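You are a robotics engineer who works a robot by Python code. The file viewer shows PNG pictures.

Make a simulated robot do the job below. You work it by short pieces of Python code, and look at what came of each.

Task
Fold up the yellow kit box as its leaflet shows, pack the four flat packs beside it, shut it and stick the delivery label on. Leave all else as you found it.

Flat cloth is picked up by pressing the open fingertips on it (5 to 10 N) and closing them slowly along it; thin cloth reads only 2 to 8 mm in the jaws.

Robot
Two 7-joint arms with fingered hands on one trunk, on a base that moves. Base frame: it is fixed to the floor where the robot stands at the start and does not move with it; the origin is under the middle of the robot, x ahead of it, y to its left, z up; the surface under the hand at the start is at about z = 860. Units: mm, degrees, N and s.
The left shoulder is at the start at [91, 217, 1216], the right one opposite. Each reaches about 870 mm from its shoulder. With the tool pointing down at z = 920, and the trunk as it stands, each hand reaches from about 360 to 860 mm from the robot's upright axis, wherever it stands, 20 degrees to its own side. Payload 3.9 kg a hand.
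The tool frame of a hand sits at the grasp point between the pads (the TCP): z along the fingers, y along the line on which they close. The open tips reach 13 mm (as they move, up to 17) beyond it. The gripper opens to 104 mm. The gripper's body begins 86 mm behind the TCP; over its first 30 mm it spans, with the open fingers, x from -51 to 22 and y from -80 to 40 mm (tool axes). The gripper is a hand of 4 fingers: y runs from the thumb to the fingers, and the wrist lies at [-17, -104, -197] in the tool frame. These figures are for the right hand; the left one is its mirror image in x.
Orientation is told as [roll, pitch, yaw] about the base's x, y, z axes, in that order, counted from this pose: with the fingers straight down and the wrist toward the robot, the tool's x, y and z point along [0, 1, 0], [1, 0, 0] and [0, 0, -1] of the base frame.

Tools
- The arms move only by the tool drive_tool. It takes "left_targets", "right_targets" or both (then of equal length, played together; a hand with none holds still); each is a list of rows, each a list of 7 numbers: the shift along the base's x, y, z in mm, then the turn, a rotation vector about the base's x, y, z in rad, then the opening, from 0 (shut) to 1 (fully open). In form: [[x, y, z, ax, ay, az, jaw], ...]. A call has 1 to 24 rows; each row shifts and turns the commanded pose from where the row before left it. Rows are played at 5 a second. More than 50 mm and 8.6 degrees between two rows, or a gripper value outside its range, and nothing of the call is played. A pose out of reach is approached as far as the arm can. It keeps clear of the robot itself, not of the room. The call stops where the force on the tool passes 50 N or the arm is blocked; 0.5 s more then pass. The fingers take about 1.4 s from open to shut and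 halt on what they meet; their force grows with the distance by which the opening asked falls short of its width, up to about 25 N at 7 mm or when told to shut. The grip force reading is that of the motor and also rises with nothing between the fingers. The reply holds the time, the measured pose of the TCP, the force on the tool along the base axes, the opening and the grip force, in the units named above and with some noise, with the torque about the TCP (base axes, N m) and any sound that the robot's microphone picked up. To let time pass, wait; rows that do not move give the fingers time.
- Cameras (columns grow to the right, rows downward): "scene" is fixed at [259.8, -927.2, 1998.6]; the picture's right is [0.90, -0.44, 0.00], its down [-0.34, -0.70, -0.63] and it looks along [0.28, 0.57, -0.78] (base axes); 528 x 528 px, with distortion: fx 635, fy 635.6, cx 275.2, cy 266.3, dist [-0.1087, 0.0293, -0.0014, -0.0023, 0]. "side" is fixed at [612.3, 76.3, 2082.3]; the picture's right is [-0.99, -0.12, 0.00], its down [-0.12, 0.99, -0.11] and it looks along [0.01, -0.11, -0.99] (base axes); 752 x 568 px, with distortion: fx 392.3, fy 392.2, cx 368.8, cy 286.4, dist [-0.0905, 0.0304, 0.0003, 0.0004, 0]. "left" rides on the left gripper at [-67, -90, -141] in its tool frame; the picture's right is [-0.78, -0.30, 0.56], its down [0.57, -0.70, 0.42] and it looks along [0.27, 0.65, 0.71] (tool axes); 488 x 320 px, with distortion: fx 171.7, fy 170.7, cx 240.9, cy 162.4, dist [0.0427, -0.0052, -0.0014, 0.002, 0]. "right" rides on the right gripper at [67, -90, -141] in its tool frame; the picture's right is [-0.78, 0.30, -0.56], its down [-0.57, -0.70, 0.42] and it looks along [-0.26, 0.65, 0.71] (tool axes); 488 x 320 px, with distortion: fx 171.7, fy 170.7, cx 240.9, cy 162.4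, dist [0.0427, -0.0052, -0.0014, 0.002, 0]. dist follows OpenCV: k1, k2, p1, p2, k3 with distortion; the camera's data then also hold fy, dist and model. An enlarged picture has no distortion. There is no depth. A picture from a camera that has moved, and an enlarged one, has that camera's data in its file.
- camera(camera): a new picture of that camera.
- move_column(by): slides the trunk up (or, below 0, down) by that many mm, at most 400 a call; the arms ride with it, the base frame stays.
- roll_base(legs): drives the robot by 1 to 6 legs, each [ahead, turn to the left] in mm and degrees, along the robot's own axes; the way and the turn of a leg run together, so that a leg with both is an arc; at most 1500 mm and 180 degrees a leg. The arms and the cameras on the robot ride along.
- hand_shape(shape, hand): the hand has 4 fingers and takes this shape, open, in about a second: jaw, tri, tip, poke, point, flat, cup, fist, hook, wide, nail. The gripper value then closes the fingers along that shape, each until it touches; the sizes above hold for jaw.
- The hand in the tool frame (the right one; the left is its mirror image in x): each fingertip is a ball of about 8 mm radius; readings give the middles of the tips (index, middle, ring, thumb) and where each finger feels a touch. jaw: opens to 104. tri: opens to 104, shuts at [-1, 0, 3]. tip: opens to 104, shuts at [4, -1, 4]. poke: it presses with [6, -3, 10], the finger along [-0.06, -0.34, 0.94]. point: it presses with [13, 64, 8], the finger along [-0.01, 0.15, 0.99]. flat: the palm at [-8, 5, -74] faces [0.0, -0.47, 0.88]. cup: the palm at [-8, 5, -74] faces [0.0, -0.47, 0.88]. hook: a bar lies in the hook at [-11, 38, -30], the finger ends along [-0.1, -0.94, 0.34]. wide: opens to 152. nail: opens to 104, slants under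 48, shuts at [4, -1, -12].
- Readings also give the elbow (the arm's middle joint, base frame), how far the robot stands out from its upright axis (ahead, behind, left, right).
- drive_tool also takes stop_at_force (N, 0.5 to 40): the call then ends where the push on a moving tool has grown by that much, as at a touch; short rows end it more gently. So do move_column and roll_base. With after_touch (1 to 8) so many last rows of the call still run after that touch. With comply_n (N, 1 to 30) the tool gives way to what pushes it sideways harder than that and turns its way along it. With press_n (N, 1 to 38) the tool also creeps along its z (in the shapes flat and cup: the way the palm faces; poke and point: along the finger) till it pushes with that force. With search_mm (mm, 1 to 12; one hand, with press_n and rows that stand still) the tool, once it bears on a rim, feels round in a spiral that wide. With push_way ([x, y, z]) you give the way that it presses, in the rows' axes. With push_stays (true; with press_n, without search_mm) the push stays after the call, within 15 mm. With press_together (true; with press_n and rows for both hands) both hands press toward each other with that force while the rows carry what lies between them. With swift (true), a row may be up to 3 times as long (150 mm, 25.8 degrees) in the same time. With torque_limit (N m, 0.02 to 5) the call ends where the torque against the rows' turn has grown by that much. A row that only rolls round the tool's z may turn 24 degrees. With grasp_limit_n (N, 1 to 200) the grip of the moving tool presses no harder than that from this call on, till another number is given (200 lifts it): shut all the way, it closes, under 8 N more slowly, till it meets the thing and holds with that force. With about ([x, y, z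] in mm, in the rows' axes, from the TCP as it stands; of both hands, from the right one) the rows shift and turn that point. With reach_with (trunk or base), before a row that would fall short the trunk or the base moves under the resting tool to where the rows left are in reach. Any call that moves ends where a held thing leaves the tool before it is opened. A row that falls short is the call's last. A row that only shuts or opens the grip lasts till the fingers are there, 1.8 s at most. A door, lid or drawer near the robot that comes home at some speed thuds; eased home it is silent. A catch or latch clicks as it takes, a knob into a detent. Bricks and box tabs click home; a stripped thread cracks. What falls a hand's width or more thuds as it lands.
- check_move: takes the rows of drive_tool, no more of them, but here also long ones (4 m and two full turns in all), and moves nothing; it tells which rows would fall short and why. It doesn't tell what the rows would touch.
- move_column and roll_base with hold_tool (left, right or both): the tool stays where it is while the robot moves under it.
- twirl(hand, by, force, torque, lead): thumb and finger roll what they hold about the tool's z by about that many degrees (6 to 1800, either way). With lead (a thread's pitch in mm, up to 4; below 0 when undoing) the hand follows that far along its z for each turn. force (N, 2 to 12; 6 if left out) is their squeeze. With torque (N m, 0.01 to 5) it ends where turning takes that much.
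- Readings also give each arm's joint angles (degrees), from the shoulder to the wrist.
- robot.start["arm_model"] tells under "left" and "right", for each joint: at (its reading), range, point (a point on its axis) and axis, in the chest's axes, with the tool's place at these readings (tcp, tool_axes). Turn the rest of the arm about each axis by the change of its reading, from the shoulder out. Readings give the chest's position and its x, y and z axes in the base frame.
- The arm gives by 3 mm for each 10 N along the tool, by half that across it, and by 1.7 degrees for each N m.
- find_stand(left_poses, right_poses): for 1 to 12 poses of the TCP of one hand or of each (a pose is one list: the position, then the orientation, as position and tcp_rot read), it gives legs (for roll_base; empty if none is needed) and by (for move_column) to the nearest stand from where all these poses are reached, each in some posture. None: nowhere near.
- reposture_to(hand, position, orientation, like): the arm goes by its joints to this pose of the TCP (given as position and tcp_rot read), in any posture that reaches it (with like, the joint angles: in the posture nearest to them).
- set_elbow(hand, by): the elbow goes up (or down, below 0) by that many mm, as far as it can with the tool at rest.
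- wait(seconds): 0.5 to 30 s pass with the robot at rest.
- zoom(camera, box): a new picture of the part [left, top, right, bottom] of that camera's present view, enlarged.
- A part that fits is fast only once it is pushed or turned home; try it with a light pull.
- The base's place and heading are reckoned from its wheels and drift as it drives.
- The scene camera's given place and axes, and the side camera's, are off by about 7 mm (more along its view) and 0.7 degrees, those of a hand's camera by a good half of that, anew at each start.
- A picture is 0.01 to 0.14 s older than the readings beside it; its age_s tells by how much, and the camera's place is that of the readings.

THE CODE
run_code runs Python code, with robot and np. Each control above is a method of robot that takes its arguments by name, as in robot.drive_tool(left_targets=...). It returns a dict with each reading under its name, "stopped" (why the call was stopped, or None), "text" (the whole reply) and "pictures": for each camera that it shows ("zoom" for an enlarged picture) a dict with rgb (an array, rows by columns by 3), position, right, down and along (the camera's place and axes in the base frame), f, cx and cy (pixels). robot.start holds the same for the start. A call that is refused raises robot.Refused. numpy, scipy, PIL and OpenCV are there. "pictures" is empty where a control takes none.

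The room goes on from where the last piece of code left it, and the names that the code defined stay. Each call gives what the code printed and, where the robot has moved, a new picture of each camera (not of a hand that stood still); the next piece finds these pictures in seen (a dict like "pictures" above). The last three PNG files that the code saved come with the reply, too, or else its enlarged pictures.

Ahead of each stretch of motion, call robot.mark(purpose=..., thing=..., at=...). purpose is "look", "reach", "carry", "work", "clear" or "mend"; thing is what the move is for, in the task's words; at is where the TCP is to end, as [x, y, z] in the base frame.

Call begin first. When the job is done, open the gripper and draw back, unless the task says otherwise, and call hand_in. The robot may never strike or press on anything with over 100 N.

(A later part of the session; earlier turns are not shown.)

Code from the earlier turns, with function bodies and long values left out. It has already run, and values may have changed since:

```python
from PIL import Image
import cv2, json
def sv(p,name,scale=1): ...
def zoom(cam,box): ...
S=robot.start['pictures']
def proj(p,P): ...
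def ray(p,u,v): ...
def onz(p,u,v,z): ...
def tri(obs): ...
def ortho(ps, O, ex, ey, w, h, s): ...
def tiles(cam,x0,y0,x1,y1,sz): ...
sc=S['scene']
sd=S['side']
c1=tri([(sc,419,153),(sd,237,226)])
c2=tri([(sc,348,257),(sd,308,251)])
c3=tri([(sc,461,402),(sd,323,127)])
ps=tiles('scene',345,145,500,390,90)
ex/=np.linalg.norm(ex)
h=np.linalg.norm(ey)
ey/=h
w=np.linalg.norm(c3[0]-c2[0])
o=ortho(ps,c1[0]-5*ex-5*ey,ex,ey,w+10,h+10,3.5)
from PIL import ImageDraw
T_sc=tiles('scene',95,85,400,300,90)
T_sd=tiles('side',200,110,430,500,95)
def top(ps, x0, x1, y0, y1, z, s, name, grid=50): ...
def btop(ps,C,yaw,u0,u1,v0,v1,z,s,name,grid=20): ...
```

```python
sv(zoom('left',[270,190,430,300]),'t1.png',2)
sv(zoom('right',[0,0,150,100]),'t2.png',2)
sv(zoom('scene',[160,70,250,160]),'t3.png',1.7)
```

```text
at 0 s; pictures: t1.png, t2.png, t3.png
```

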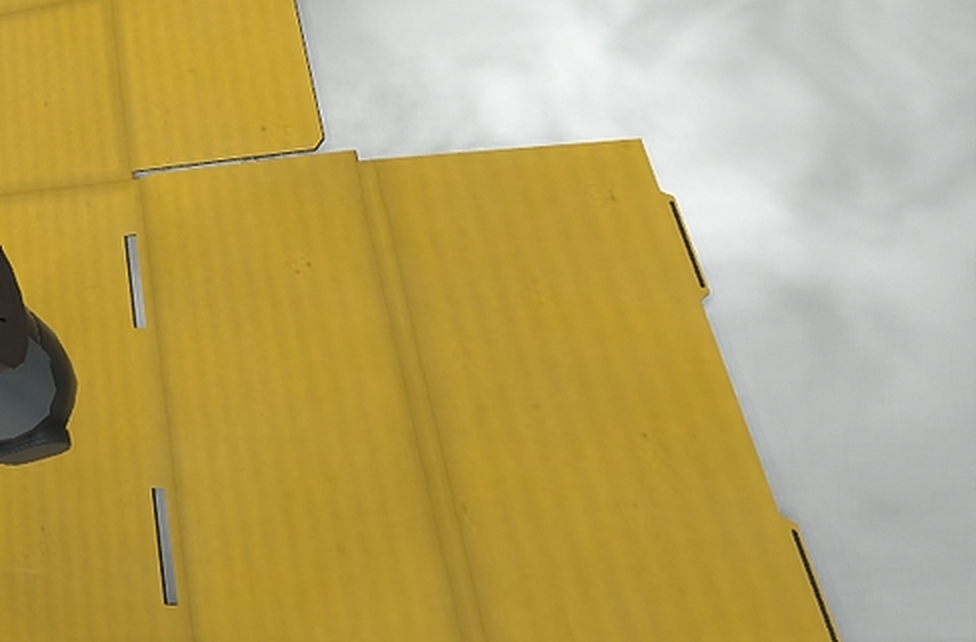

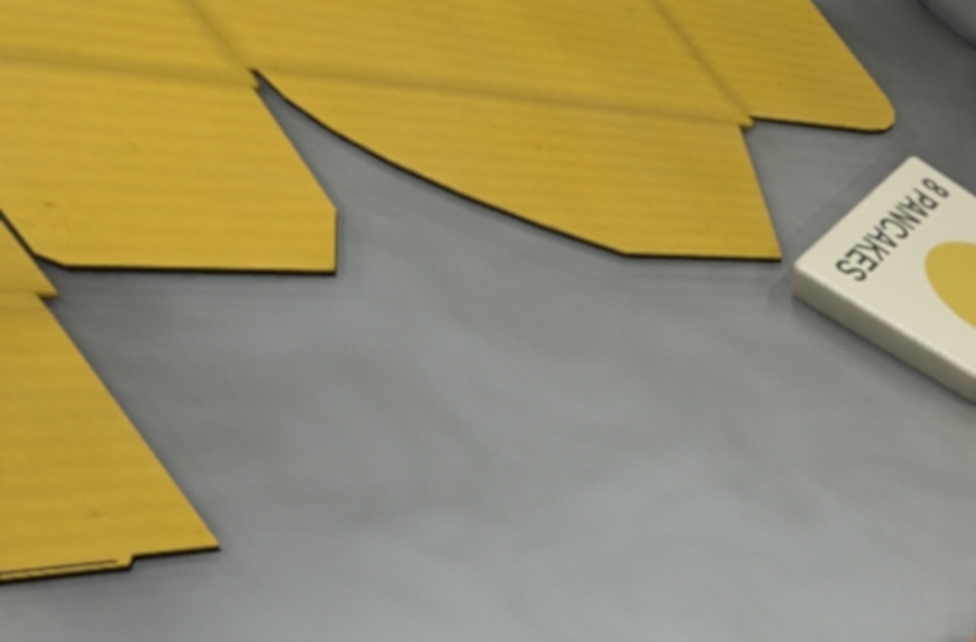

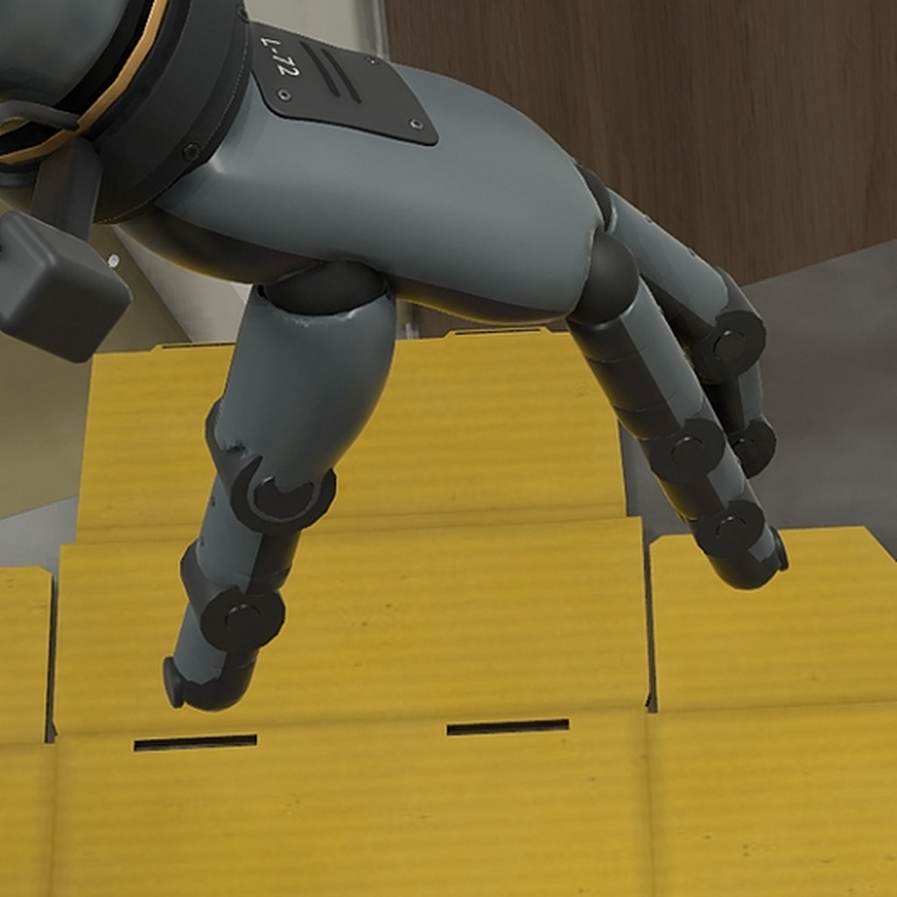

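```python
from scipy.spatial.transform import Rotation as Rot
R0=np.array([[0,1,0],[1,0,0],[0,0,-1]],float).T
def rpy2R(r): return Rot.from_euler('xyz',r,degrees=True).as_matrix()@R0
def R2rpy(R): return Rot.from_matrix(R@R0.T).as_euler('xyz',degrees=True)
def tips(st,h): return np.array(st[h+'_position'])+np.array(st[h+'_fingertips'])@rpy2R(st[h+'_tcp_rot']).T
st=robot.start
def mark(p,pts,name,scale=1.5,r=8):
    im=Image.fromarray(np.asarray(p['rgb']).astype(np.uint8)); im=im.resize((int(im.width*scale),int(im.height*scale)),Image.LANCZOS); d=ImageDraw.Draw(im)
    for P in pts:
        u,v=(proj(p,P)+0.5)*scale; rr=r*p['f']/np.linalg.norm(np.array(P)-p['position'])*scale
        d.ellipse([u-rr,v-rr,u+rr,v+rr],outline=(255,0,0))
    if name: im.save(name)
    return im
def zat(cam,P,half):
    p=S[cam] if cam in('scene','side') else seen[cam] if 'seen' in globals() and cam in seen else S[cam]
    u,v=proj(p,P);H,W=p['rgb'].shape[:2];hx=half*W/H
    u=min(max(u,hx),W-hx);v=min(max(v,half),H-half)
    return zoom(cam,[int(u-hx),int(v-half),int(u+hx),int(v+half)])
def hcat(ims,name):
    W=sum(i.width for i in ims);H=max(i.height for i in ims);o=Image.new('RGB',(W,H));x=0
    for i in ims:o.paste(i,(x,0));x+=i.width
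    o.save(name)
zl_sc=zat('scene',tips(st,'left').mean(0)+[-30,0,40],45);zr_sc=zat('scene',tips(st,'right').mean(0)+[-30,0,40],55)
zl_sd=zat('side',tips(st,'left').mean(0),47);zr_sd=zat('side',tips(st,'right').mean(0),47)
hcat([mark(zl_sc,tips(st,'left'),None),mark(zr_sc,tips(st,'right'),None)],'t1.png')
hcat([mark(zl_sd,tips(st,'left'),None,1),mark(zr_sd,tips(st,'right'),None,1)],'t2.png')
T_l=tiles('left',160,80,480,320,80);T_r=tiles('right',0,0,300,300,80)
a=top(T_l,380,1100,-260,560,863,1.1,'a.png');b=top(T_r,380,1100,-620,260,863,1.1,'b.png')
hcat([Image.open('a.png'),Image.open('b.png')],'t3.png')
import os;os.remove('a.png');os.remove('b.png')
```

```text
at 0 s; pictures: t1.png, t2.png, t3.png
```

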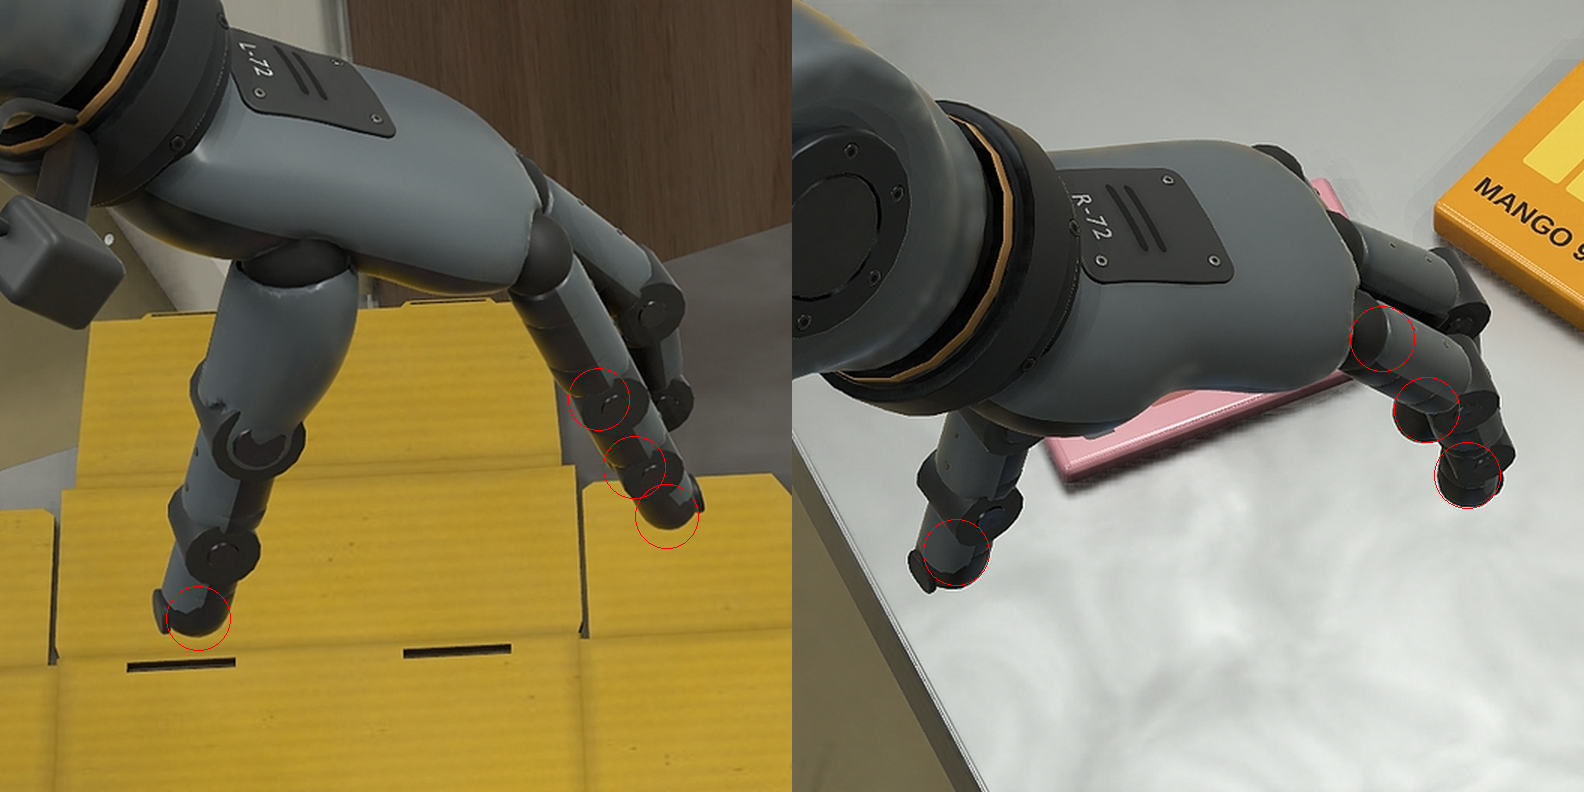

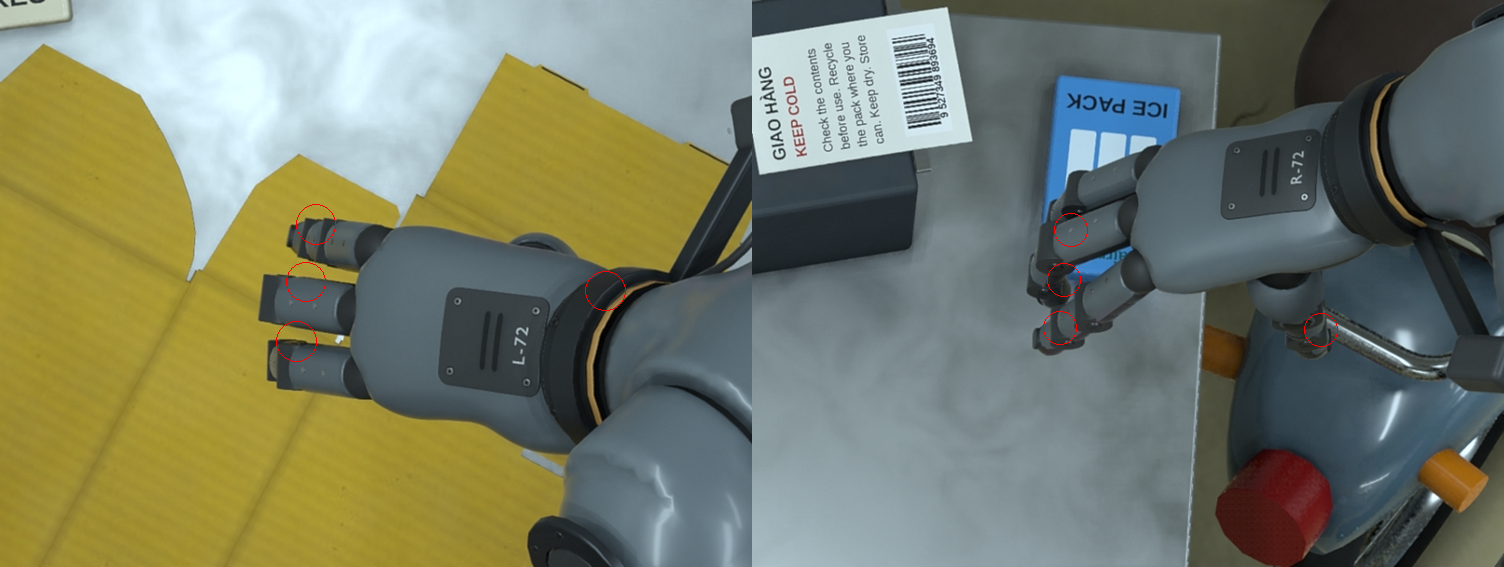

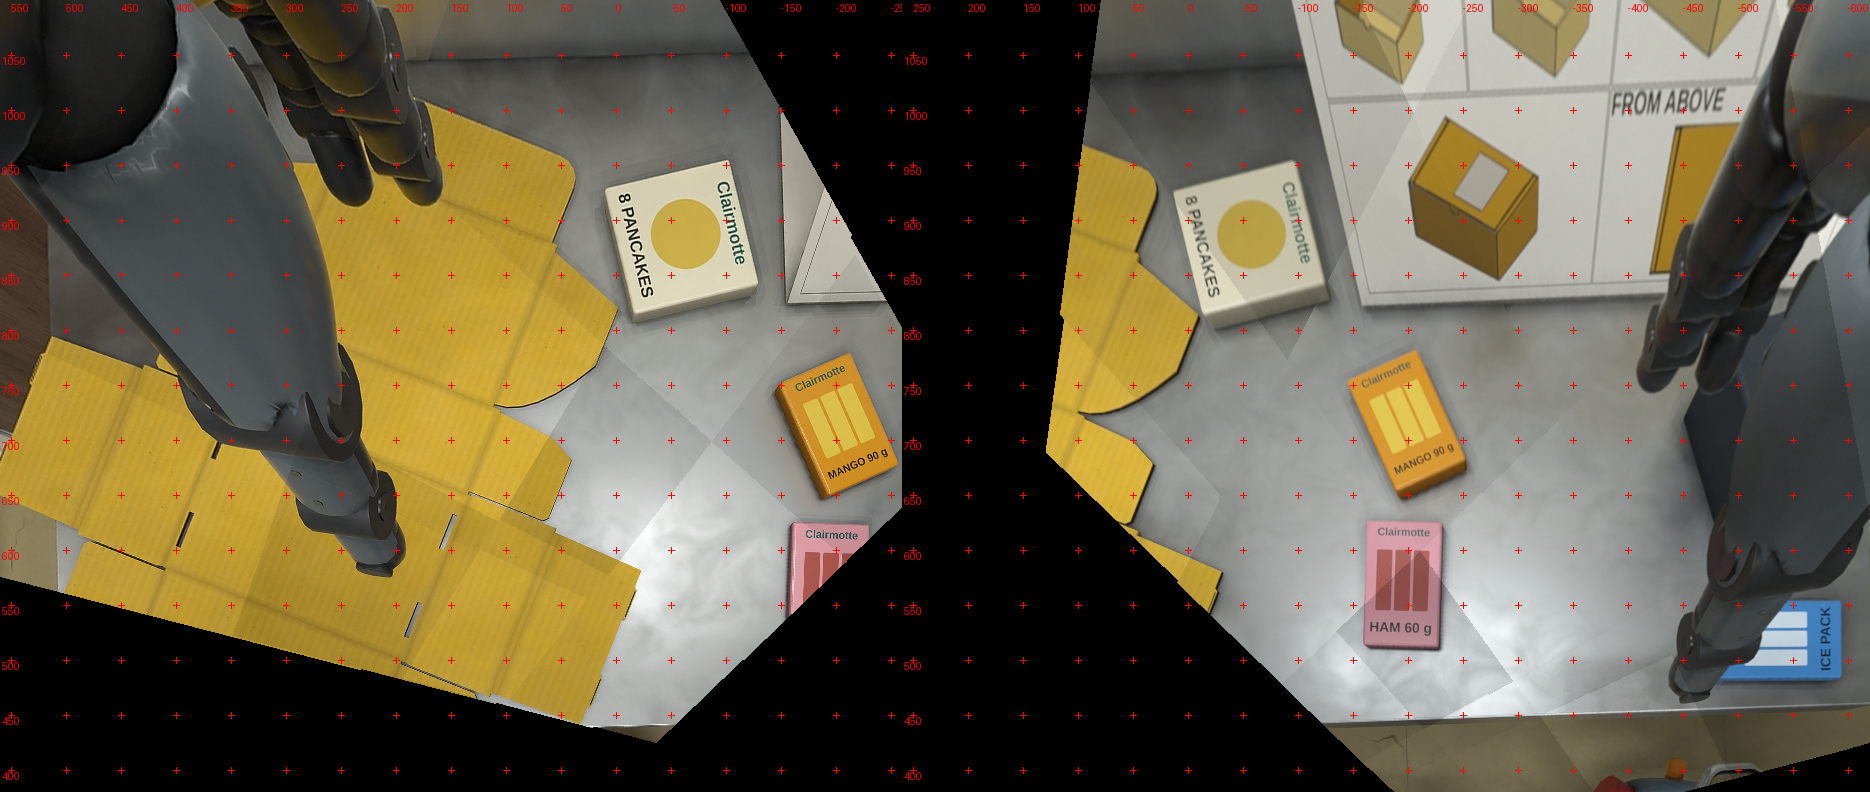

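```python
from scipy.optimize import least_squares
def o2P(u,v,x1,y1,s,z): return np.array([x1-v/s,y1-u/s,z])
def camdir(p,P):
    d=np.array(P)-p['position']; M=np.array([p['right'],p['down'],p['along']]); d=np.linalg.solve(M.T,d); return d/np.linalg.norm(d)
def camdir_px(p,u,v):
    return camdir(p,p['position']+ray(p,u,v)*100)
OBS=[] # (camname, pose-pic, dir_cam, pointname or xyz, sigma_mm)
def addo(cam,d,x1,y1,s,z,off=0,sig=0.7):
    for k,(u,v) in d.items(): OBS.append((cam,S[cam],camdir(S[cam],o2P(u-off,v,x1,y1,s,z)),k,sig))
addo('scene',dict(A=(1109,505),B=(1073,600),C=(1033,757),D=(1150,940),E=(1008,402),RB=(827,878),RF=(769,1023),LB=(447,730),LF=(390,875),E2=(643,259),A2=(496,265),TC=(188,1230),F2=(185,995),G2=(67,815)),1100,620,1.8,862)
addo('side',dict(A=(1101,501),B=(1065,597),C=(1027,752),D=(1143,934),E=(999,398),LB=(447,730),LF=(391,875),E2=(638,258),A2=(489,265),TC=(189,1227),D2=(168,560),F2=(189,997),G2=(70,815)),1100,620,1.8,862)
addo('side',dict(h1=(488,854),h2=(613,857),h3=(608,1061),h4=(483,1057),i1=(1258,989),i2=(1258,1113),TR=(1320,1146)),1100,120,1.8,870)
addo('left',dict(A=(617,310),B=(595,366),C=(571,460),D=(640,570),E=(557,244),RB=(448,531),RF=(412,620),LF=(185,529),D2=(51,337),h1=(793,522),h2=(869,524)),1100,560,1.1,863,sig=1)
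addo('right',dict(A=(1198,316),B=(1176,371),C=(1153,464),D=(1221,572),h1=(1367,521),h2=(1442,522),h3=(1440,646),h4=(1364,644),i1=(1841,600),i2=(1841,678)),1100,260,1.1,863,902,sig=1)
tl=tips(st,'left');tr=tips(st,'right')
for p,u,v,P in [(zl_sc,198,605,tl[3]),(zl_sc,667,499,tl[0]),(zr_sc,957-792,556,tr[3]),(zr_sc,1467-792,476,tr[2])]:
    OBS.append(('scene',S['scene'],camdir_px(p,u/1.5-.5,v/1.5-.5),P,0.8))
for p,u,v,P in [(zr_sd,1052-752,336,tr[0]),(zr_sd,1311-752,340,tr[3]),(zl_sd,308,238,tl[0])]:
    OBS.append(('side',S['side'],camdir_px(p,u,v),P,1.5))
CAMS=['scene','side','left','right']
def axes(p):
    M=np.array([p['right'],p['down'],p['along']],float);U,_,Vt=np.linalg.svd(M);return U@Vt
def BA(flat,table,ztab=None):
    names=sorted({o[3] for o in OBS if isinstance(o[3],str)})
    X0={}
    for n in names:
        o=[o for o in OBS if isinstance(o[3],str) and o[3]==n][0]; d=axes(o[1]).T@o[2]; X0[n]=o[1]['position']+d*(865-o[1]['position'][2])/d[2]
    def res(x):
        r=[];c=x[:24].reshape(4,6);zt=x[24];X=dict(zip(names,x[25:].reshape(-1,3)))
        for i,n in enumerate(CAMS):
            k=1 if i<2 else .55
            r+=list(c[i,:3]/(np.array([4,4,7])*k))+list(c[i,3:]/(np.radians(.45)*k))
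        for cam,p,d,pt,sg in OBS:
            i=CAMS.index(cam);M=axes(p);P=X[pt] if isinstance(pt,str) else pt
            q=Rot.from_rotvec(c[i,3:]).inv().apply(M@(P-p['position'])-c[i,:3])
            r+=list(np.cross(q,d)/sg)
        for n in names:
            r.append((X[n][2]-zt-3)/.6 if n in flat else (X[n][2]-zt)/.5 if n in table else (X[n][2]-875)/50)
        r.append((zt-860)/5 if ztab is None else (zt-ztab)/.3)
        return np.array(r)
    s=least_squares(res,np.r_[np.zeros(24),860,np.array([X0[n] for n in names]).ravel()],x_scale='jac')
    return s,dict(zip(CAMS,s.x[:24].reshape(4,6))),s.x[24],dict(zip(names,s.x[25:].reshape(-1,3)))
FLAT='A B C D E RB RF LB LF E2 A2 D2 F2 G2'.split()
s,CAL,zt,X=BA(FLAT,['TC','TR'])
np.set_printoptions(precision=1,suppress=True,linewidth=150)
print(s.cost,len(s.fun),zt,np.abs(s.fun).max())
for k,v in CAL.items():print(k,v[:3],np.round(np.degrees(v[3:]),2).tolist())
for k,v in X.items():print(k,v)
def cal(p,cam):
    c=CAL[cam];M=axes(p);q=dict(p);q['position']=np.array(p['position'])+M.T@c[:3]
    M2=Rot.from_rotvec(c[3:]).as_matrix().T@M;q['right'],q['down'],q['along']=M2;return q
```

```text
15.669173792384457 233 858.7059777587715 1.91997303927656
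scene [-4.1 -3.9  6.8] [-0.22, 0.19, -0.19]
side [-0.5 -1.2  3. ] [0.24, 0.2, 0.18]
left [-0.9  2.1 -3.4] [-0.27, -0.02, -0.3]
right [-1.3  0.3 -7.4] [0.08, -0.1, 0.18]
A [817.9   1.  861.4]
A2 [949.9 338.9 861.5]
B [765.3  20.9 861.6]
C [679.   42.4 861.7]
D [578.2 -21.6 861.7]
D2 [787.2 517.3 861.8]
E [875.4  56.9 861.7]
E2 [953.3 256.9 861.8]
F2 [545.8 506.7 861.8]
G2 [645.9 572.1 861.6]
LB [692.6 363.6 861.8]
LF [612.7 394.8 861.8]
RB [612.  155.  861.8]
RF [531.4 187.  861.7]
TC [417.3 508.5 858.7]
TR [ 456.7 -626.5  858.7]
h1 [ 622.  -158.5  867.2]
h2 [ 620.2 -227.3  868.3]
h3 [ 507.1 -224.7  868. ]
h4 [ 509.4 -155.3  866.9]
i1 [ 545.8 -583.4  874.1]
i2 [ 476.9 -584.1  872.7]
at 0 s; pictures: none, as the robot has not moved
```

```python
sv(zoom('side',[400,60,752,400]),'t1.png',1.6)
sv(zoom('scene',[0,230,300,528]),'t2.png',1.6)
sv(zoom('right',[0,170,300,320]),'t3.png',2)
```

```text
at 0 s; pictures: t1.png, t2.png, t3.png
```

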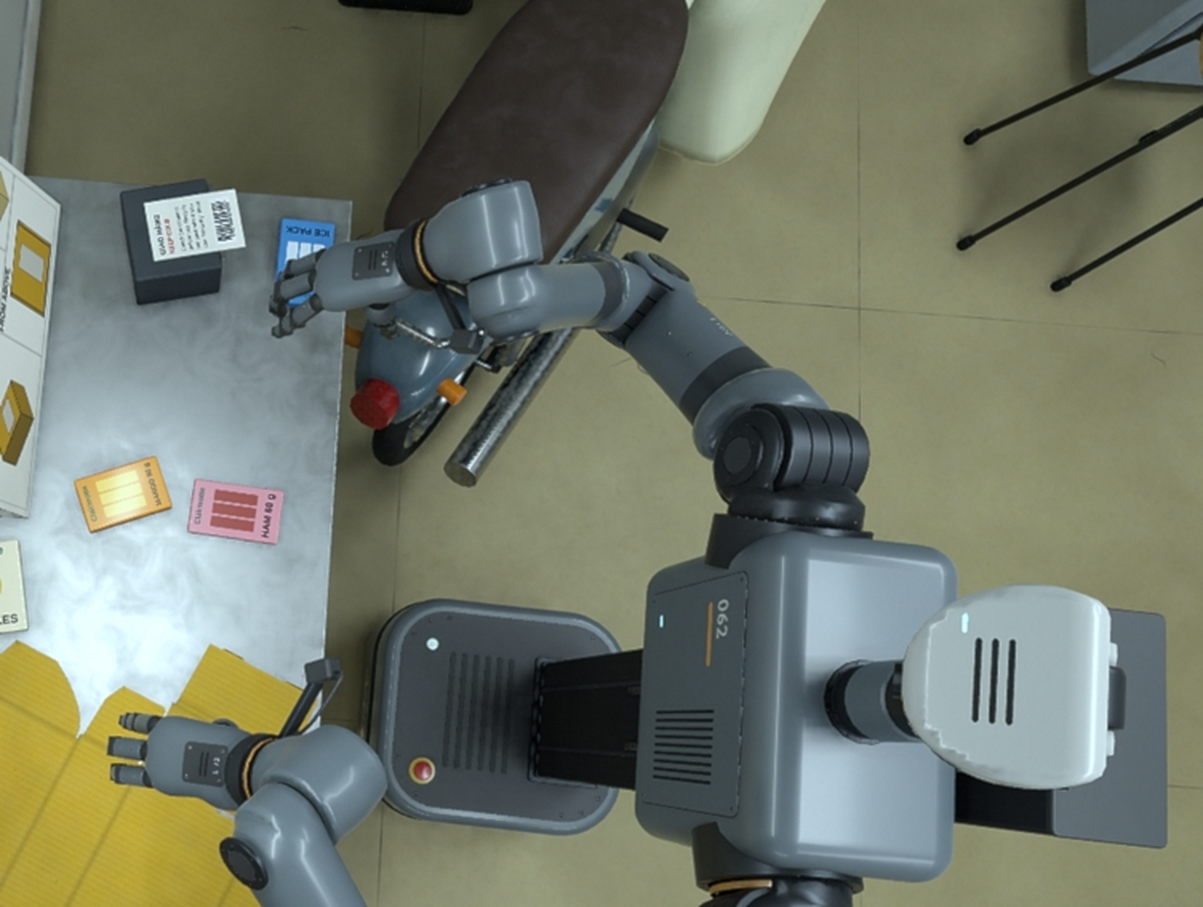

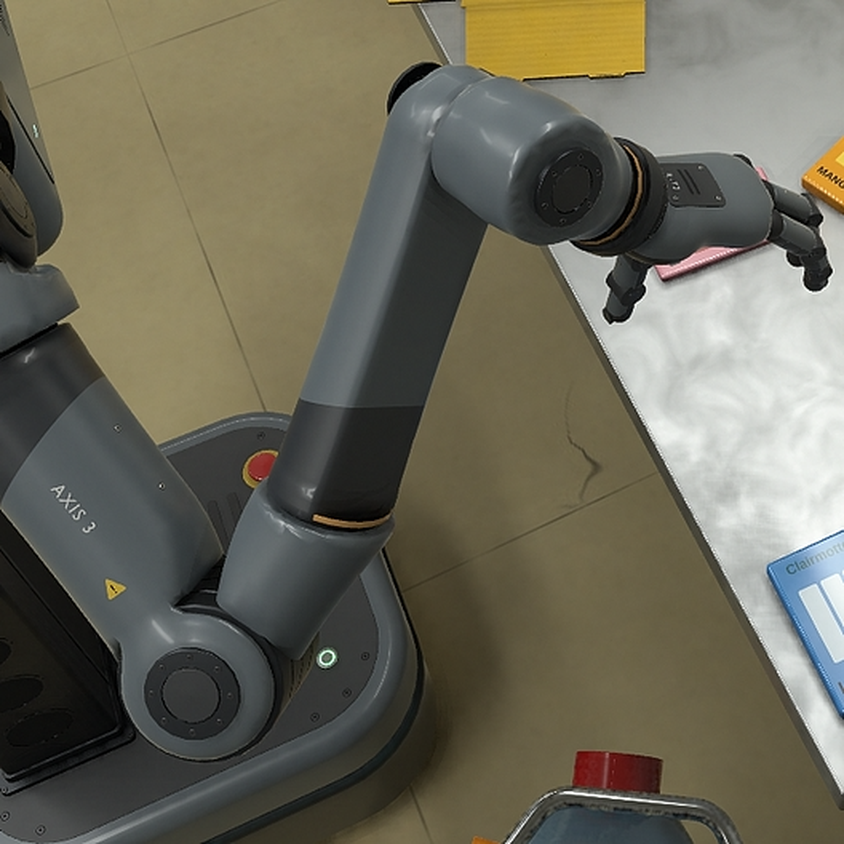

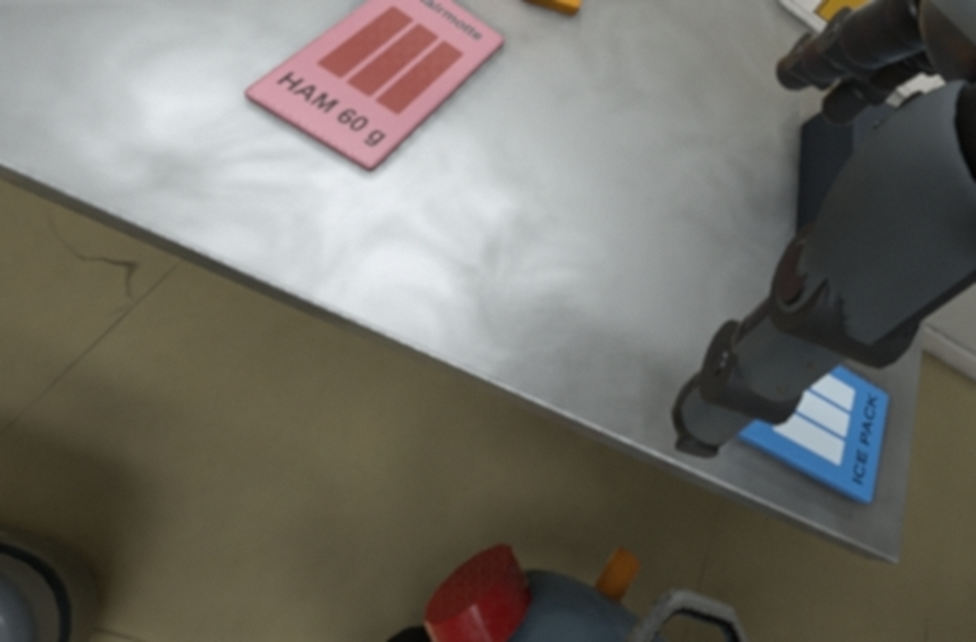

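```python
pc=cal(zl_sc,'scene');RL=rpy2R(st['left_tcp_rot']);PL=np.array(st['left_position'])
def ontool(u,v,xt):
    d=ray(pc,u/1.5-.5,v/1.5-.5);o=pc['position'];dl=RL.T@d;ol=RL.T@(o-PL);return ol+dl*(xt-ol[0])/dl[0]
for n,(u,v,xt) in dict(iMCP=(545,250,-8),iPIP=(612,405,-19),iDIP=(650,468,-20),itip=(667,499,-12.4),inail=(702,510,-12),tCMC=(292,255,-8),tMCP=(255,445,-10),tIP=(222,555,-9),ttip=(198,605,0),tnail=(165,632,0),tnail0=(156,592,0),cam=(62,262,-67),mPIP=(655,312,3),mDIP=(675,402,3)).items():
    print(n,ontool(u,v,xt))
AM=robot.start['arm_model']
def fk(h,q,chestP,chestR):
    m=AM[h];T=np.eye(4);pts=[];axs=[]
    for i in range(7):
        a=np.array(m['axis'][i]);p=np.array(m['point'][i])
        pts.append(T[:3,:3]@p+T[:3,3]);axs.append(T[:3,:3]@a)
        Rr=Rot.from_rotvec(a/np.linalg.norm(a)*np.radians(q[i]-m['at'][i])).as_matrix()
        Ti=np.eye(4);Ti[:3,:3]=Rr;Ti[:3,3]=p-Rr@p;T=T@Ti
    P=T[:3,:3]@np.array(m['tcp'])+T[:3,3];R=T[:3,:3]@np.array(m['tool_axes']).T
    return chestR@P+chestP,chestR@R,np.array(pts)@chestR.T+chestP,np.array(axs)@chestR.T
def chest(st): return np.array(st['chest position']),np.array(st['chest axes']).T
for h in('left','right'):
    P,R,pts,axs=fk(h,st[h+'_joint angles'],*chest(st));print(P,R2rpy(R));print(pts)
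    print((pts[4:]-P)@R, axs[4:]@R)
```

```text
iMCP [ -8.   33.1 -76.5]
iPIP [-19.   43.1 -36.4]
iDIP [-20.   51.4 -15.6]
itip [-12.4  58.4   1.6]
inail [-12.   67.6   8.5]
tCMC [ -8.  -28.1 -94.5]
tMCP [-10.  -43.1 -47.4]
tIP [ -9.  -54.3 -18.2]
ttip [  0.  -59.4   1.7]
tnail [ -0.  -68.5   6.8]
tnail0 [  0.  -69.2  -5.7]
cam [ -67.   -96.4 -153.1]
mPIP [  3.   64.1 -41.6]
mDIP [  3.   68.  -13.7]
[ 598.4   95.2 1138.7] [ 0. -0.  0.]
[[  69.8  152.6 1197.2]
 [  90.3  216.2 1216.3]
 [ 150.4  276.4 1233.2]
 [ 310.1  395.6 1279.9]
 [ 396.4  329.6 1311.3]
 [ 493.8  111.9 1335.2]
 [ 526.9  111.9 1291.3]]
[[ 234.6 -201.8 -172.6]
 [  16.8 -104.5 -196.5]
 [  16.8  -71.4 -152.6]] [[ 0.8 -0.6  0.2]
 [ 0.6  0.6 -0.5]
 [-0.  -0.6 -0.8]]
[ 487.5 -361.2 1074.7] [ 0.  0. -0.]
[[  69.8 -154.5 1197.2]
 [  73.2 -223.9 1197.5]
 [  85.5 -289.9 1142.6]
 [ 141.8 -447.8 1025.2]
 [ 227.1 -420.7 1094.3]
 [ 383.2 -378.  1271.2]
 [ 416.3 -378.  1227.3]]
[[ -59.7 -260.4  -19.6]
 [ -16.8 -104.4 -196.5]
 [ -16.8  -71.3 -152.6]] [[ 0.4  0.6 -0.7]
 [-0.9  0.3 -0.3]
 [-0.   0.6  0.8]]
at 0 s; pictures: none, as the robot has not moved
```

```python
ZT=859.0
Tc_sc=[cal(p,'scene') for p in T_sc];Tc_sd=[cal(p,'side') for p in T_sd]
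btop(Tc_sc,[612.2,275.1],-21.55,-190,420,-310,310,861.7,2.2,'t1.png')
def Rz(a): return Rot.from_euler('z',a,degrees=True).as_matrix()
def Ry(a): return Rot.from_euler('y',a,degrees=True).as_matrix()
def Rx(a): return Rot.from_euler('x',a,degrees=True).as_matrix()
class Box:
    def __init__(s,x,y,yaw): s.c=np.array([x,y,ZT]);s.yaw=yaw;s.R=Rz(yaw)
    def w(s,p): return s.c+np.asarray(p,float)@s.R.T
    def b(s,P): return (np.asarray(P,float)-s.c)@s.R
    def pose(s,p,yaw,pitch=0,roll=0,tp=(0,0,0)):
        R=s.R@Rz(yaw)@Ry(pitch)@Rx(roll)@R0
        return s.w(p)-R@np.array(tp,float),R
def rod(a,t):
    K=np.array([[0,-a[2],a[1]],[a[2],0,-a[0]],[-a[1],a[0],0]]);return np.eye(3)+np.sin(t)*K+(1-np.cos(t))*K@K
AMn={h:dict(a=np.array(AM[h]['axis'])/np.linalg.norm(AM[h]['axis'],axis=1)[:,None],p=np.array(AM[h]['point']),at=np.array(AM[h]['at']),rg=np.array(AM[h]['range']),tcp=np.array(AM[h]['tcp']),ta=np.array(AM[h]['tool_axes']).T) for h in AM}
def fk(h,q,cP,cR):
    m=AMn[h];R=cR.copy();t=cP.copy();pts=[];axs=[]
    for i in range(7):
        pts.append(R@m['p'][i]+t);axs.append(R@m['a'][i])
        Rr=rod(m['a'][i],np.radians(q[i]-m['at'][i]));t=t+R@(m['p'][i]-Rr@m['p'][i]);R=R@Rr
    return R@m['tcp']+t,R@m['ta'],np.array(pts),np.array(axs)
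def ik(h,P,R,q0,cP,cR,it=80,center=0.02):
    q=np.array(q0,float);rg=AMn[h]['rg'];mid=rg.mean(1);half=(rg[:,1]-rg[:,0])/2
    for k in range(it):
        p,r,pts,axs=fk(h,q,cP,cR)
        e=np.r_[(P-p)/300,Rot.from_matrix(R@r.T).as_rotvec()]
        if np.linalg.norm(e)<1e-3 and k>8:break
        J=np.vstack([np.cross(axs,p-pts).T/300,axs.T])
        Ji=J.T@np.linalg.inv(J@J.T+0.002*np.eye(6))
        dq=Ji@e+(np.eye(7)-np.linalg.pinv(J)@J)@(-center*10*((q-mid)/half)**3)
        dq*=min(1,0.3/np.abs(dq).max());q=np.clip(q+np.degrees(dq),rg[:,0]+2,rg[:,1]-2)
    p,r,pts,axs=fk(h,q,cP,cR)
    return q,np.linalg.norm(P-p)+300*Rot.from_matrix(R@r.T).magnitude(),pts
FT=(11,105,-19)
def keys(B):
    L=[B.pose((-145,70,-14),-35,-28,tp=FT),B.pose((-62,60,62),-35,-15,tp=FT),B.pose((0,330,100),-70,-28,tp=FT),B.pose((215,80,-14),-85,-33,tp=FT),B.pose((60,80,110),-90,-28,tp=FT),
       B.pose((20,255,-15),-90,-80,tp=(11,60,4)),B.pose((0,116,40),-90,0)]
    Rr=[B.pose((0,-50,14),45)]
    return L,Rr
for B,stand in [(Box(540,370,30),(20,190,22)),(Box(530,390,20),(0,270,14)),(Box(540,370,30),(60,100,20))]:
  for dz in (0,-100):
    cP=np.array([stand[0],stand[1],1197+dz]);cR=Rz(stand[2]);print(B.c,B.yaw,stand,dz)
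    L,Rr=keys(B);q=st['left_joint angles']
    for P,R in L:
        q,e,pts=ik('left',P,R,q,cP,cR);print('  L',q.round(),round(e),pts[3].round())
    q,e,pts=ik('right',*Rr[0],st['right_joint angles'],cP,cR);print('  R',q.round(),round(e),pts[3].round())
```

```text
[540. 370. 859.] 30 (20, 190, 22) 0
  L [ 104.  -21. -145.  126. -162.  103.   -1.] 13 [ 295.  326. 1192.]
  L [  77.   68. -100.  142. -162.   59.  -85.] 62 [ 125.  697. 1226.]
  L [  61.  101.  -96.   93. -162.  -54. -117.] 87 [ -39.  707. 1261.]
  L [  65.   22.  -87.    4. -162.  -75. -109.] 197 [ 252.  556. 1091.]
  L [ 100.   53. -136.   73. -142.  -58. -125.] 0 [ 201.  645. 1284.]
  L [  35.   37.  -56.   21. -162. -107. -123.] 109 [ 125.  618. 1014.]
  L [ 120.   40. -142.   93. -159.  -30.  -99.] 0 [ 230.  567. 1367.]
  R [ 29.  40. -37. 110.  52. -66.  -2.] 0 [ 378.  -77. 1010.]
[540. 370. 859.] 30 (20, 190, 22) -100
  L [ 130.  -19. -131.  142. -153.   99.    7.] 3 [ 268.  284. 1194.]
  L [  65.   82.  -67.  142. -142.   58. -106.] 110 [  52.  714. 1135.]
  L [ -24.  121.   -5.   96. -161.  -59. -112.] 0 [ -52.  676. 1228.]
  L [ -64.  145.   31.   48. -115.  -78. -129.] 647 [  82.  658. 1230.]
  L [ -64.  145.   39.   74. -144.  -62. -113.] 184 [  84.  656. 1233.]
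  L [ -64.  145.   28.   64.  -96. -113. -148.] 597 [  81.  659. 1229.]
  L [ -46.  145.   36.   94. -162.  -41.  -86.] 254 [  66.  634. 1278.]
  R [ 37.  45. -33. 117.  61. -75.   5.] 0 [411. -78. 952.]
[530. 390. 859.] 20 (0, 270, 14) 0
  L [  58.   60. -114.  142. -162.   83.  -73.] 459 [ 165.  752. 1131.]
  L [  23.   74.  -49.  142. -161.   50. -122.] 17 [  41.  784. 1120.]
  L [  70.   98. -106.   86. -162.  -60. -119.] 76 [  32.  790. 1260.]
  L [  65.   23.  -85.    4. -162.  -78. -109.] 225 [ 280.  605. 1094.]
  L [  99.   52. -137.   70. -144.  -62. -125.] 0 [ 242.  696. 1280.]
  L [  40.   31.  -50.    4. -162. -113. -117.] 167 [ 197.  654. 1018.]
  L [ 121.   39. -145.   92. -152.  -35. -106.] 29 [ 262.  606. 1371.]
  R [ 29.  39. -39. 112.  48. -67.   3.] 0 [ 316.  -39. 1005.]
[530. 390. 859.] 20 (0, 270, 14) -100
  L [  27.   88.  -76.  142. -162.   75.  -83.] 577 [  14.  795. 1077.]
  L [  42.   88.  -45.  142. -138.   52. -118.] 119 [  50.  795. 1112.]
  L [ -42.  125.    8.   87. -157.  -65. -115.] 0 [  22.  759. 1230.]
  L [ -64.  145.   31.   46. -116.  -81. -129.] 658 [ 126.  725. 1230.]
  L [ -64.  145.   38.   71. -144.  -66. -114.] 190 [ 128.  723. 1233.]
  L [ -64.  145.   28.   61.  -96. -113. -144.] 608 [ 126.  726. 1229.]
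  L [ -46.  145.   35.   93. -162.  -44.  -89.] 240 [ 107.  704. 1277.]
  R [ 38.  44. -35. 118.  58. -75.  10.] 0 [351. -45. 951.]
[540. 370. 859.] 30 (60, 100, 20) 0
  L [ -47.   51.  -13.  130. -162.    3. -169.] 6 [-182.  463. 1068.]
  L [ -21.   78.   -8.  141. -148.   35. -142.] 0 [ -76.  588. 1132.]
  L [  56.   99.  -97.   72. -162.  -72. -121.] 65 [  23.  621. 1247.]
  L [  60.   42.  -81.   21. -162.  -76. -113.] 242 [ 249.  541. 1107.]
  L [  88.   68. -122.   70. -162.  -65. -118.] 0 [ 188.  598. 1258.]
  L [  27.   44.  -32.   21. -162. -107. -112.] 250 [ 133.  551. 1018.]
  L [ 121.   53. -145.   95. -162.  -37. -106.] 81 [ 236.  520. 1371.]
  R [ 40.  29. -50. 103.  44. -65.   9.] 0 [ 433. -103. 1013.]
[540. 370. 859.] 30 (60, 100, 20) -100
  L [ -64.  145.   22.  142. -162.  113.   20.] 793 [ 135.  568. 1228.]
  L [  34.  123.  -41.  142. -136.   24. -108.] 185 [ -40.  569. 1244.]
  L [   3.  111.  -32.   80. -162.  -74. -107.] 100 [ -20.  601. 1188.]
  L [  69.   35.  -95.    4. -162.  -87. -105.] 116 [ 287.  509. 1026.]
  L [ 111.   71. -140.   76. -156.  -68. -114.] 0 [ 173.  582. 1232.]
  L [  42.   42.  -56.    4. -162. -113. -109.] 120 [194. 547. 950.]
  L [ 139.   58. -145.  101. -162.  -45.  -95.] 177 [ 184.  501. 1333.]
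  R [ 49.  33. -46. 110.  54. -73.  15.] 0 [ 467. -101.  960.]
at 0 s; pictures: t1.png
```

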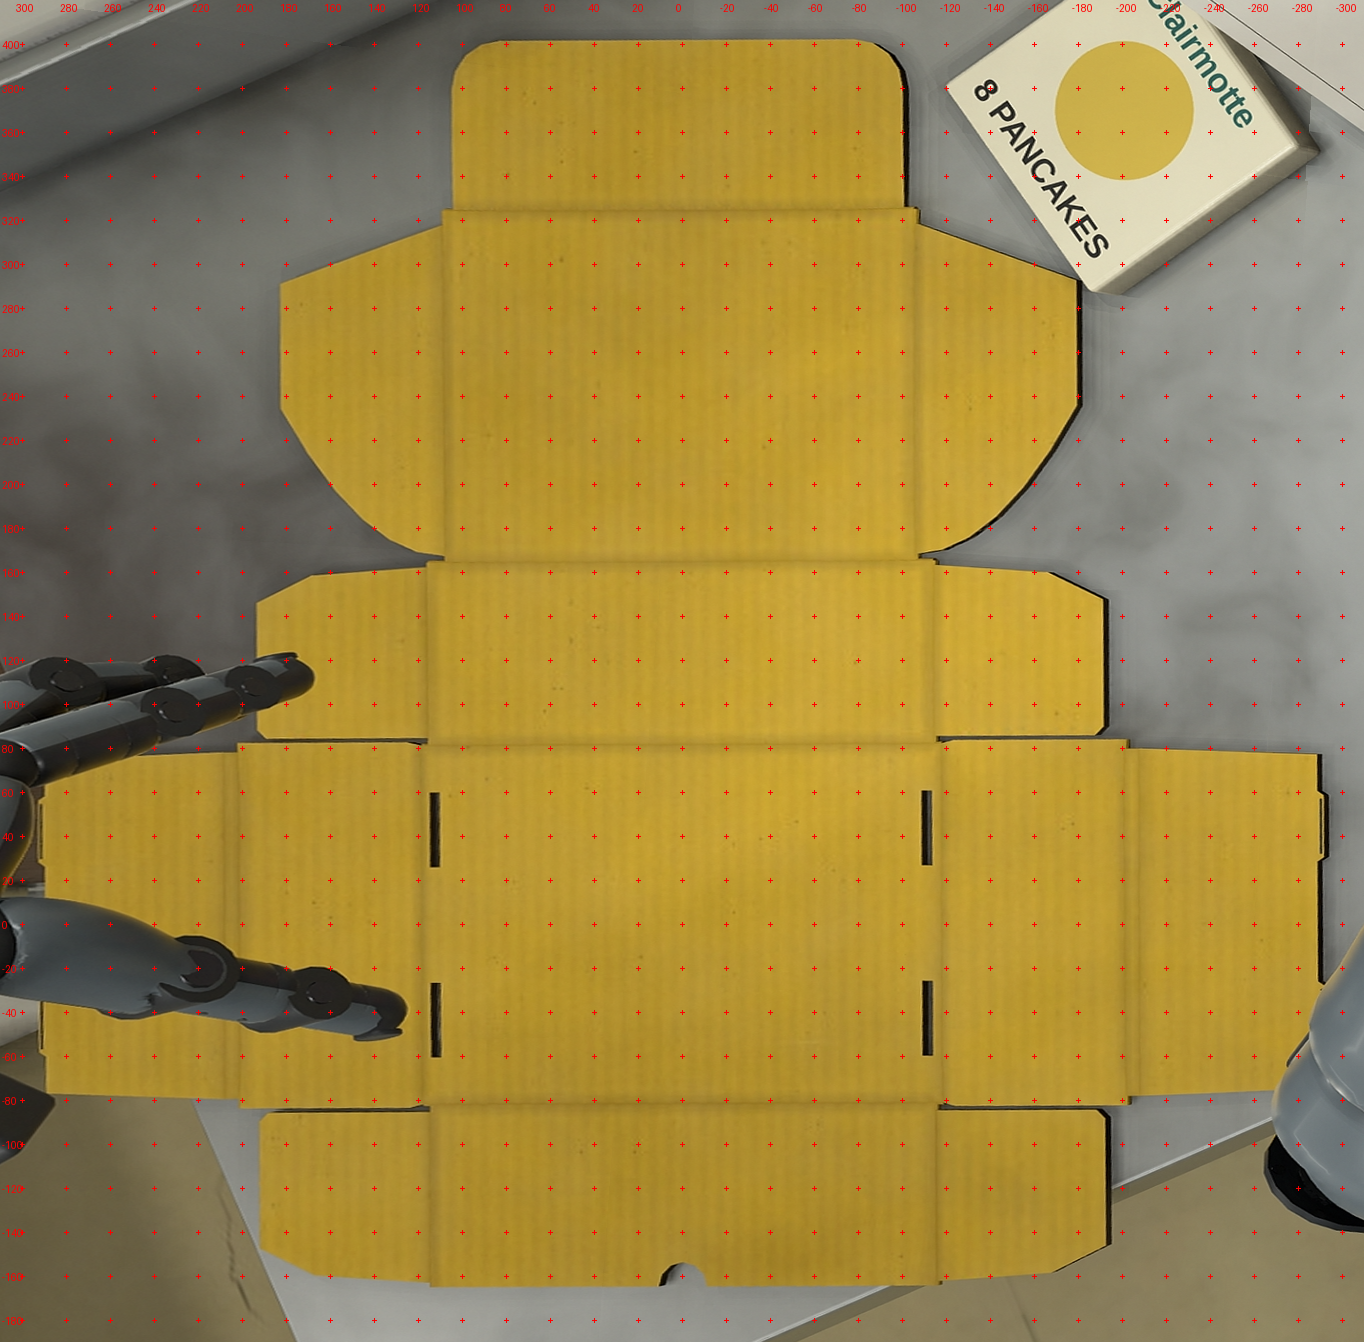

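```python
def ik(h,P,R,q0,cP,cR,it=60,center=0.03,marg=4):
    q=np.array(q0,float);rg=AMn[h]['rg'];mid=rg.mean(1);half=(rg[:,1]-rg[:,0])/2;lo=rg[:,0]+marg;hi=rg[:,1]-marg
    q=np.clip(q,lo,hi)
    for k in range(it):
        p,r,pts,axs=fk(h,q,cP,cR)
        e=np.r_[(P-p)/300,cv2.Rodrigues(R@r.T)[0].ravel()]
        if np.linalg.norm(e)<1e-3 and k>5:break
        J=np.vstack([np.cross(axs,p-pts).T/300,axs.T]);fr=np.ones(7)
        for _ in range(3):
            Jf=J*fr;Ji=Jf.T@np.linalg.inv(Jf@Jf.T+(0.0005+0.05*e@e)*np.eye(6))
            dq=Ji@e+fr*((np.eye(7)-Ji@Jf)@(-center*10*((q-mid)/half)**5*fr))*(k<it-15)
            bad=((q<=lo+1e-6)&(dq<0))|((q>=hi-1e-6)&(dq>0))
            if not bad.any():break
            fr[bad]=0
        dq*=min(1,0.4/(np.abs(dq).max()+1e-9));q=np.clip(q+np.degrees(dq),lo,hi)
    p,r,pts,axs=fk(h,q,cP,cR)
    return q,np.linalg.norm(P-p)+300*Rot.from_matrix(R@r.T).magnitude(),pts
rng=np.random.default_rng(0)
def margin(h,q):
    rg=AMn[h]['rg'];return np.minimum(q-rg[:,0],rg[:,1]-q).min()
def allik(h,P,R,cP,cR,n=14):
    rg=AMn[h]['rg'];out=[]
    for i in range(n):
        q,e,pts=ik(h,P,R,rg[:,0]+(0.15+0.7*rng.random(7))*(rg[:,1]-rg[:,0]),cP,cR)
        if e<2 and not any(np.abs(q-o[0]).max()<45 for o in out): out.append((q,pts[3]))
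    return sorted(out,key=lambda o:-margin(h,o[0]))
import time;t0=time.time()
B=Box(540,370,30);stand=(20,190,22);dz=-100
cP=np.array([stand[0],stand[1],1197+dz]);cR=Rz(stand[2])
L,Rr=keys(B)
for i,(P,R) in enumerate(L):
    print(i)
    for q,el in allik('left',P,R,cP,cR): print('   ',q.round(),el.round(),round(margin('left',q)))
print(time.time()-t0)
```

```text
0
    [ -62.    3.  -22.  140. -134.   31.  117.] [-217.  295.  935.] 4
1
2
    [-19.  74.   9.  93. -39.  66.  92.] [-130.  671. 1021.] 47
    [ 44. 114. -85. 105.  11.  56.  55.] [ -89.  683. 1192.] 33
    [ -4.  41.  33. 112. 105. -91. -53.] [-72. 614. 890.] 24
    [ -32.  129.   -3.   93. -151.  -62. -119.] [ -22.  667. 1249.] 13
    [115.  31. 143. 112.  89. 108.  12.] [ 244.  569. 1241.] 4
3
4
    [ 60.  73. -77.  86. -16.  52.  83.] [  83.  710. 1091.] 58
    [ 29.  33.  -1.  98.  95. -85. -50.] [104. 619. 903.] 30
    [ 113.   62. -136.   82. -150.  -56. -113.] [ 159.  650. 1242.] 11
5
    [ 30.  44. -65.  42.  15. 104.  48.] [ 84. 639. 916.] 11
    [  46.   47.  -80.   31. -148. -110. -123.] [131. 655. 965.] 5
    [ 25.  25.  -6.  29. -39. 111.  63.] [106. 581. 873.] 4
    [  23.   21.   24.   50.  125. -111.  -92.] [ 94. 576. 865.] 4
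6
    [ 77.  68. -81.  93. -55.  53. 125.] [ 128.  696. 1134.] 47
    [ 77.  70. -72. 113. 112. -52. -31.] [ 120.  698. 1141.] 31
    [  40.   37.  -18.   90. -102.   91.  133.] [144. 633. 943.] 24
    [ 38.  37. -21. 111.  77. -92. -27.] [136. 631. 935.] 23
2.509589433670044
at 0 s; pictures: none, as the robot has not moved
```

```python
def cornerbox(yaw,fo=12,lo=0):
    # FL corner fo beyond front edge, BL corner lo beyond left edge
    Rt=Rz(2.0);TC=np.array([417.3,508.5,0]);R=Rz(yaw-2)
    FL=R@[-82,118,0];BL=R@[82,118,0]
    c=TC+Rt@[-fo-FL[0],lo-BL[1],0];return Box(c[0],c[1],yaw)
def keys(B,yaw):
    ul={30:205,40:185,48:175,55:170}[yaw]
    return [B.pose((-145,80,-20),-65,-15,tp=FT),B.pose((-75,75,60),-65,-12,tp=FT),B.pose((ul,75,-16),-85,-30,tp=FT),B.pose((55,75,100),-90,-25,tp=FT),
       B.pose((20,255,-15),-90,-70,tp=(11,60,4)),B.pose((0,116,40),-90,0)],[B.pose((0,-50,14),30)]
qg=np.array([50,70,-60,90,-20,55,80.])
for yaw,stand in [(30,(20,230,15)),(40,(40,130,20)),(40,(60,60,20)),(48,(60,35,28)),(48,(60,35,18)),(55,(45,25,28)),(55,(0,0,25))]:
  B=cornerbox(yaw)
  print(yaw,B.c,stand)
  for dz in (0,-120):
    cP=np.array([stand[0],stand[1],1197+dz]);cR=Rz(stand[2])
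    L,Rr=keys(B,yaw);o=[]
    for P,R in L:
        q,e,pts=ik('left',P,R,qg,cP,cR);o.append((round(e),round(margin('left',q)),round(q[3])))
    q,e,pts=ik('right',*Rr[0],st['right_joint angles'],cP,cR)
    print('   ',dz,o,'R',round(e),round(margin('right',q)),round(q[3]))
```

```text
30 [538.  369.9 859. ] (20, 230, 15)
    0 [(0, 12, 132), (0, 4, 140), (7, 4, 10), (0, 53, 91), (0, 13, 34), (0, 45, 99)] R 0 32 112
    -120 [(34, 4, 140), (0, 4, 140), (0, 45, 47), (0, 45, 99), (0, 30, 74), (0, 40, 103)] R 0 25 119
40 [547.5 369.5 859. ] (40, 130, 20)
    0 [(0, 13, 131), (0, 5, 139), (0, 17, 19), (0, 55, 89), (0, 9, 27), (0, 46, 98)] R 0 42 102
    -120 [(15, 4, 140), (10, 4, 140), (0, 51, 53), (0, 47, 97), (0, 29, 71), (0, 42, 102)] R 0 35 109
40 [547.5 369.5 859. ] (60, 60, 20)
    0 [(0, 15, 129), (0, 13, 131), (42, 4, 6), (0, 61, 80), (61, 4, 27), (0, 50, 94)] R 0 45 93
    -120 [(51, 4, 140), (0, 4, 140), (0, 31, 33), (0, 56, 88), (0, 15, 51), (0, 46, 98)] R 0 41 101
48 [552.  372.2 859. ] (60, 35, 28)
    0 [(0, 16, 128), (0, 12, 132), (28, 4, 6), (0, 65, 79), (24, 4, 32), (0, 55, 89)] R 0 49 92
    -120 [(6, 4, 140), (0, 9, 135), (0, 37, 39), (0, 57, 87), (0, 25, 60), (0, 47, 93)] R 0 41 99
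48 [552.  372.2 859. ] (60, 35, 18)
    0 [(0, 14, 130), (7, 4, 131), (0, 18, 20), (0, 56, 88), (12, 4, 23), (0, 46, 98)] R 0 38 81
    -120 [(46, 4, 140), (0, 4, 140), (0, 51, 53), (0, 46, 97), (0, 22, 66), (0, 42, 102)] R 0 43 88
55 [553.6 376.7 859. ] (45, 25, 28)
    0 [(0, 15, 129), (0, 8, 136), (0, 18, 20), (0, 59, 85), (0, 15, 29), (0, 47, 90)] R 0 46 82
    -120 [(28, 4, 140), (0, 8, 136), (0, 51, 53), (0, 51, 93), (0, 34, 72), (0, 39, 94)] R 0 43 89
55 [553.6 376.7 859. ] (0, 0, 25)
    0 [(0, 19, 125), (0, 16, 128), (42, 4, 6), (0, 70, 73), (18, 4, 28), (0, 52, 80)] R 0 37 59
    -120 [(0, 4, 140), (16, 4, 125), (0, 27, 29), (0, 62, 82), (0, 32, 62), (0, 43, 84)] R 0 42 67
at 0 s; pictures: none, as the robot has not moved
```

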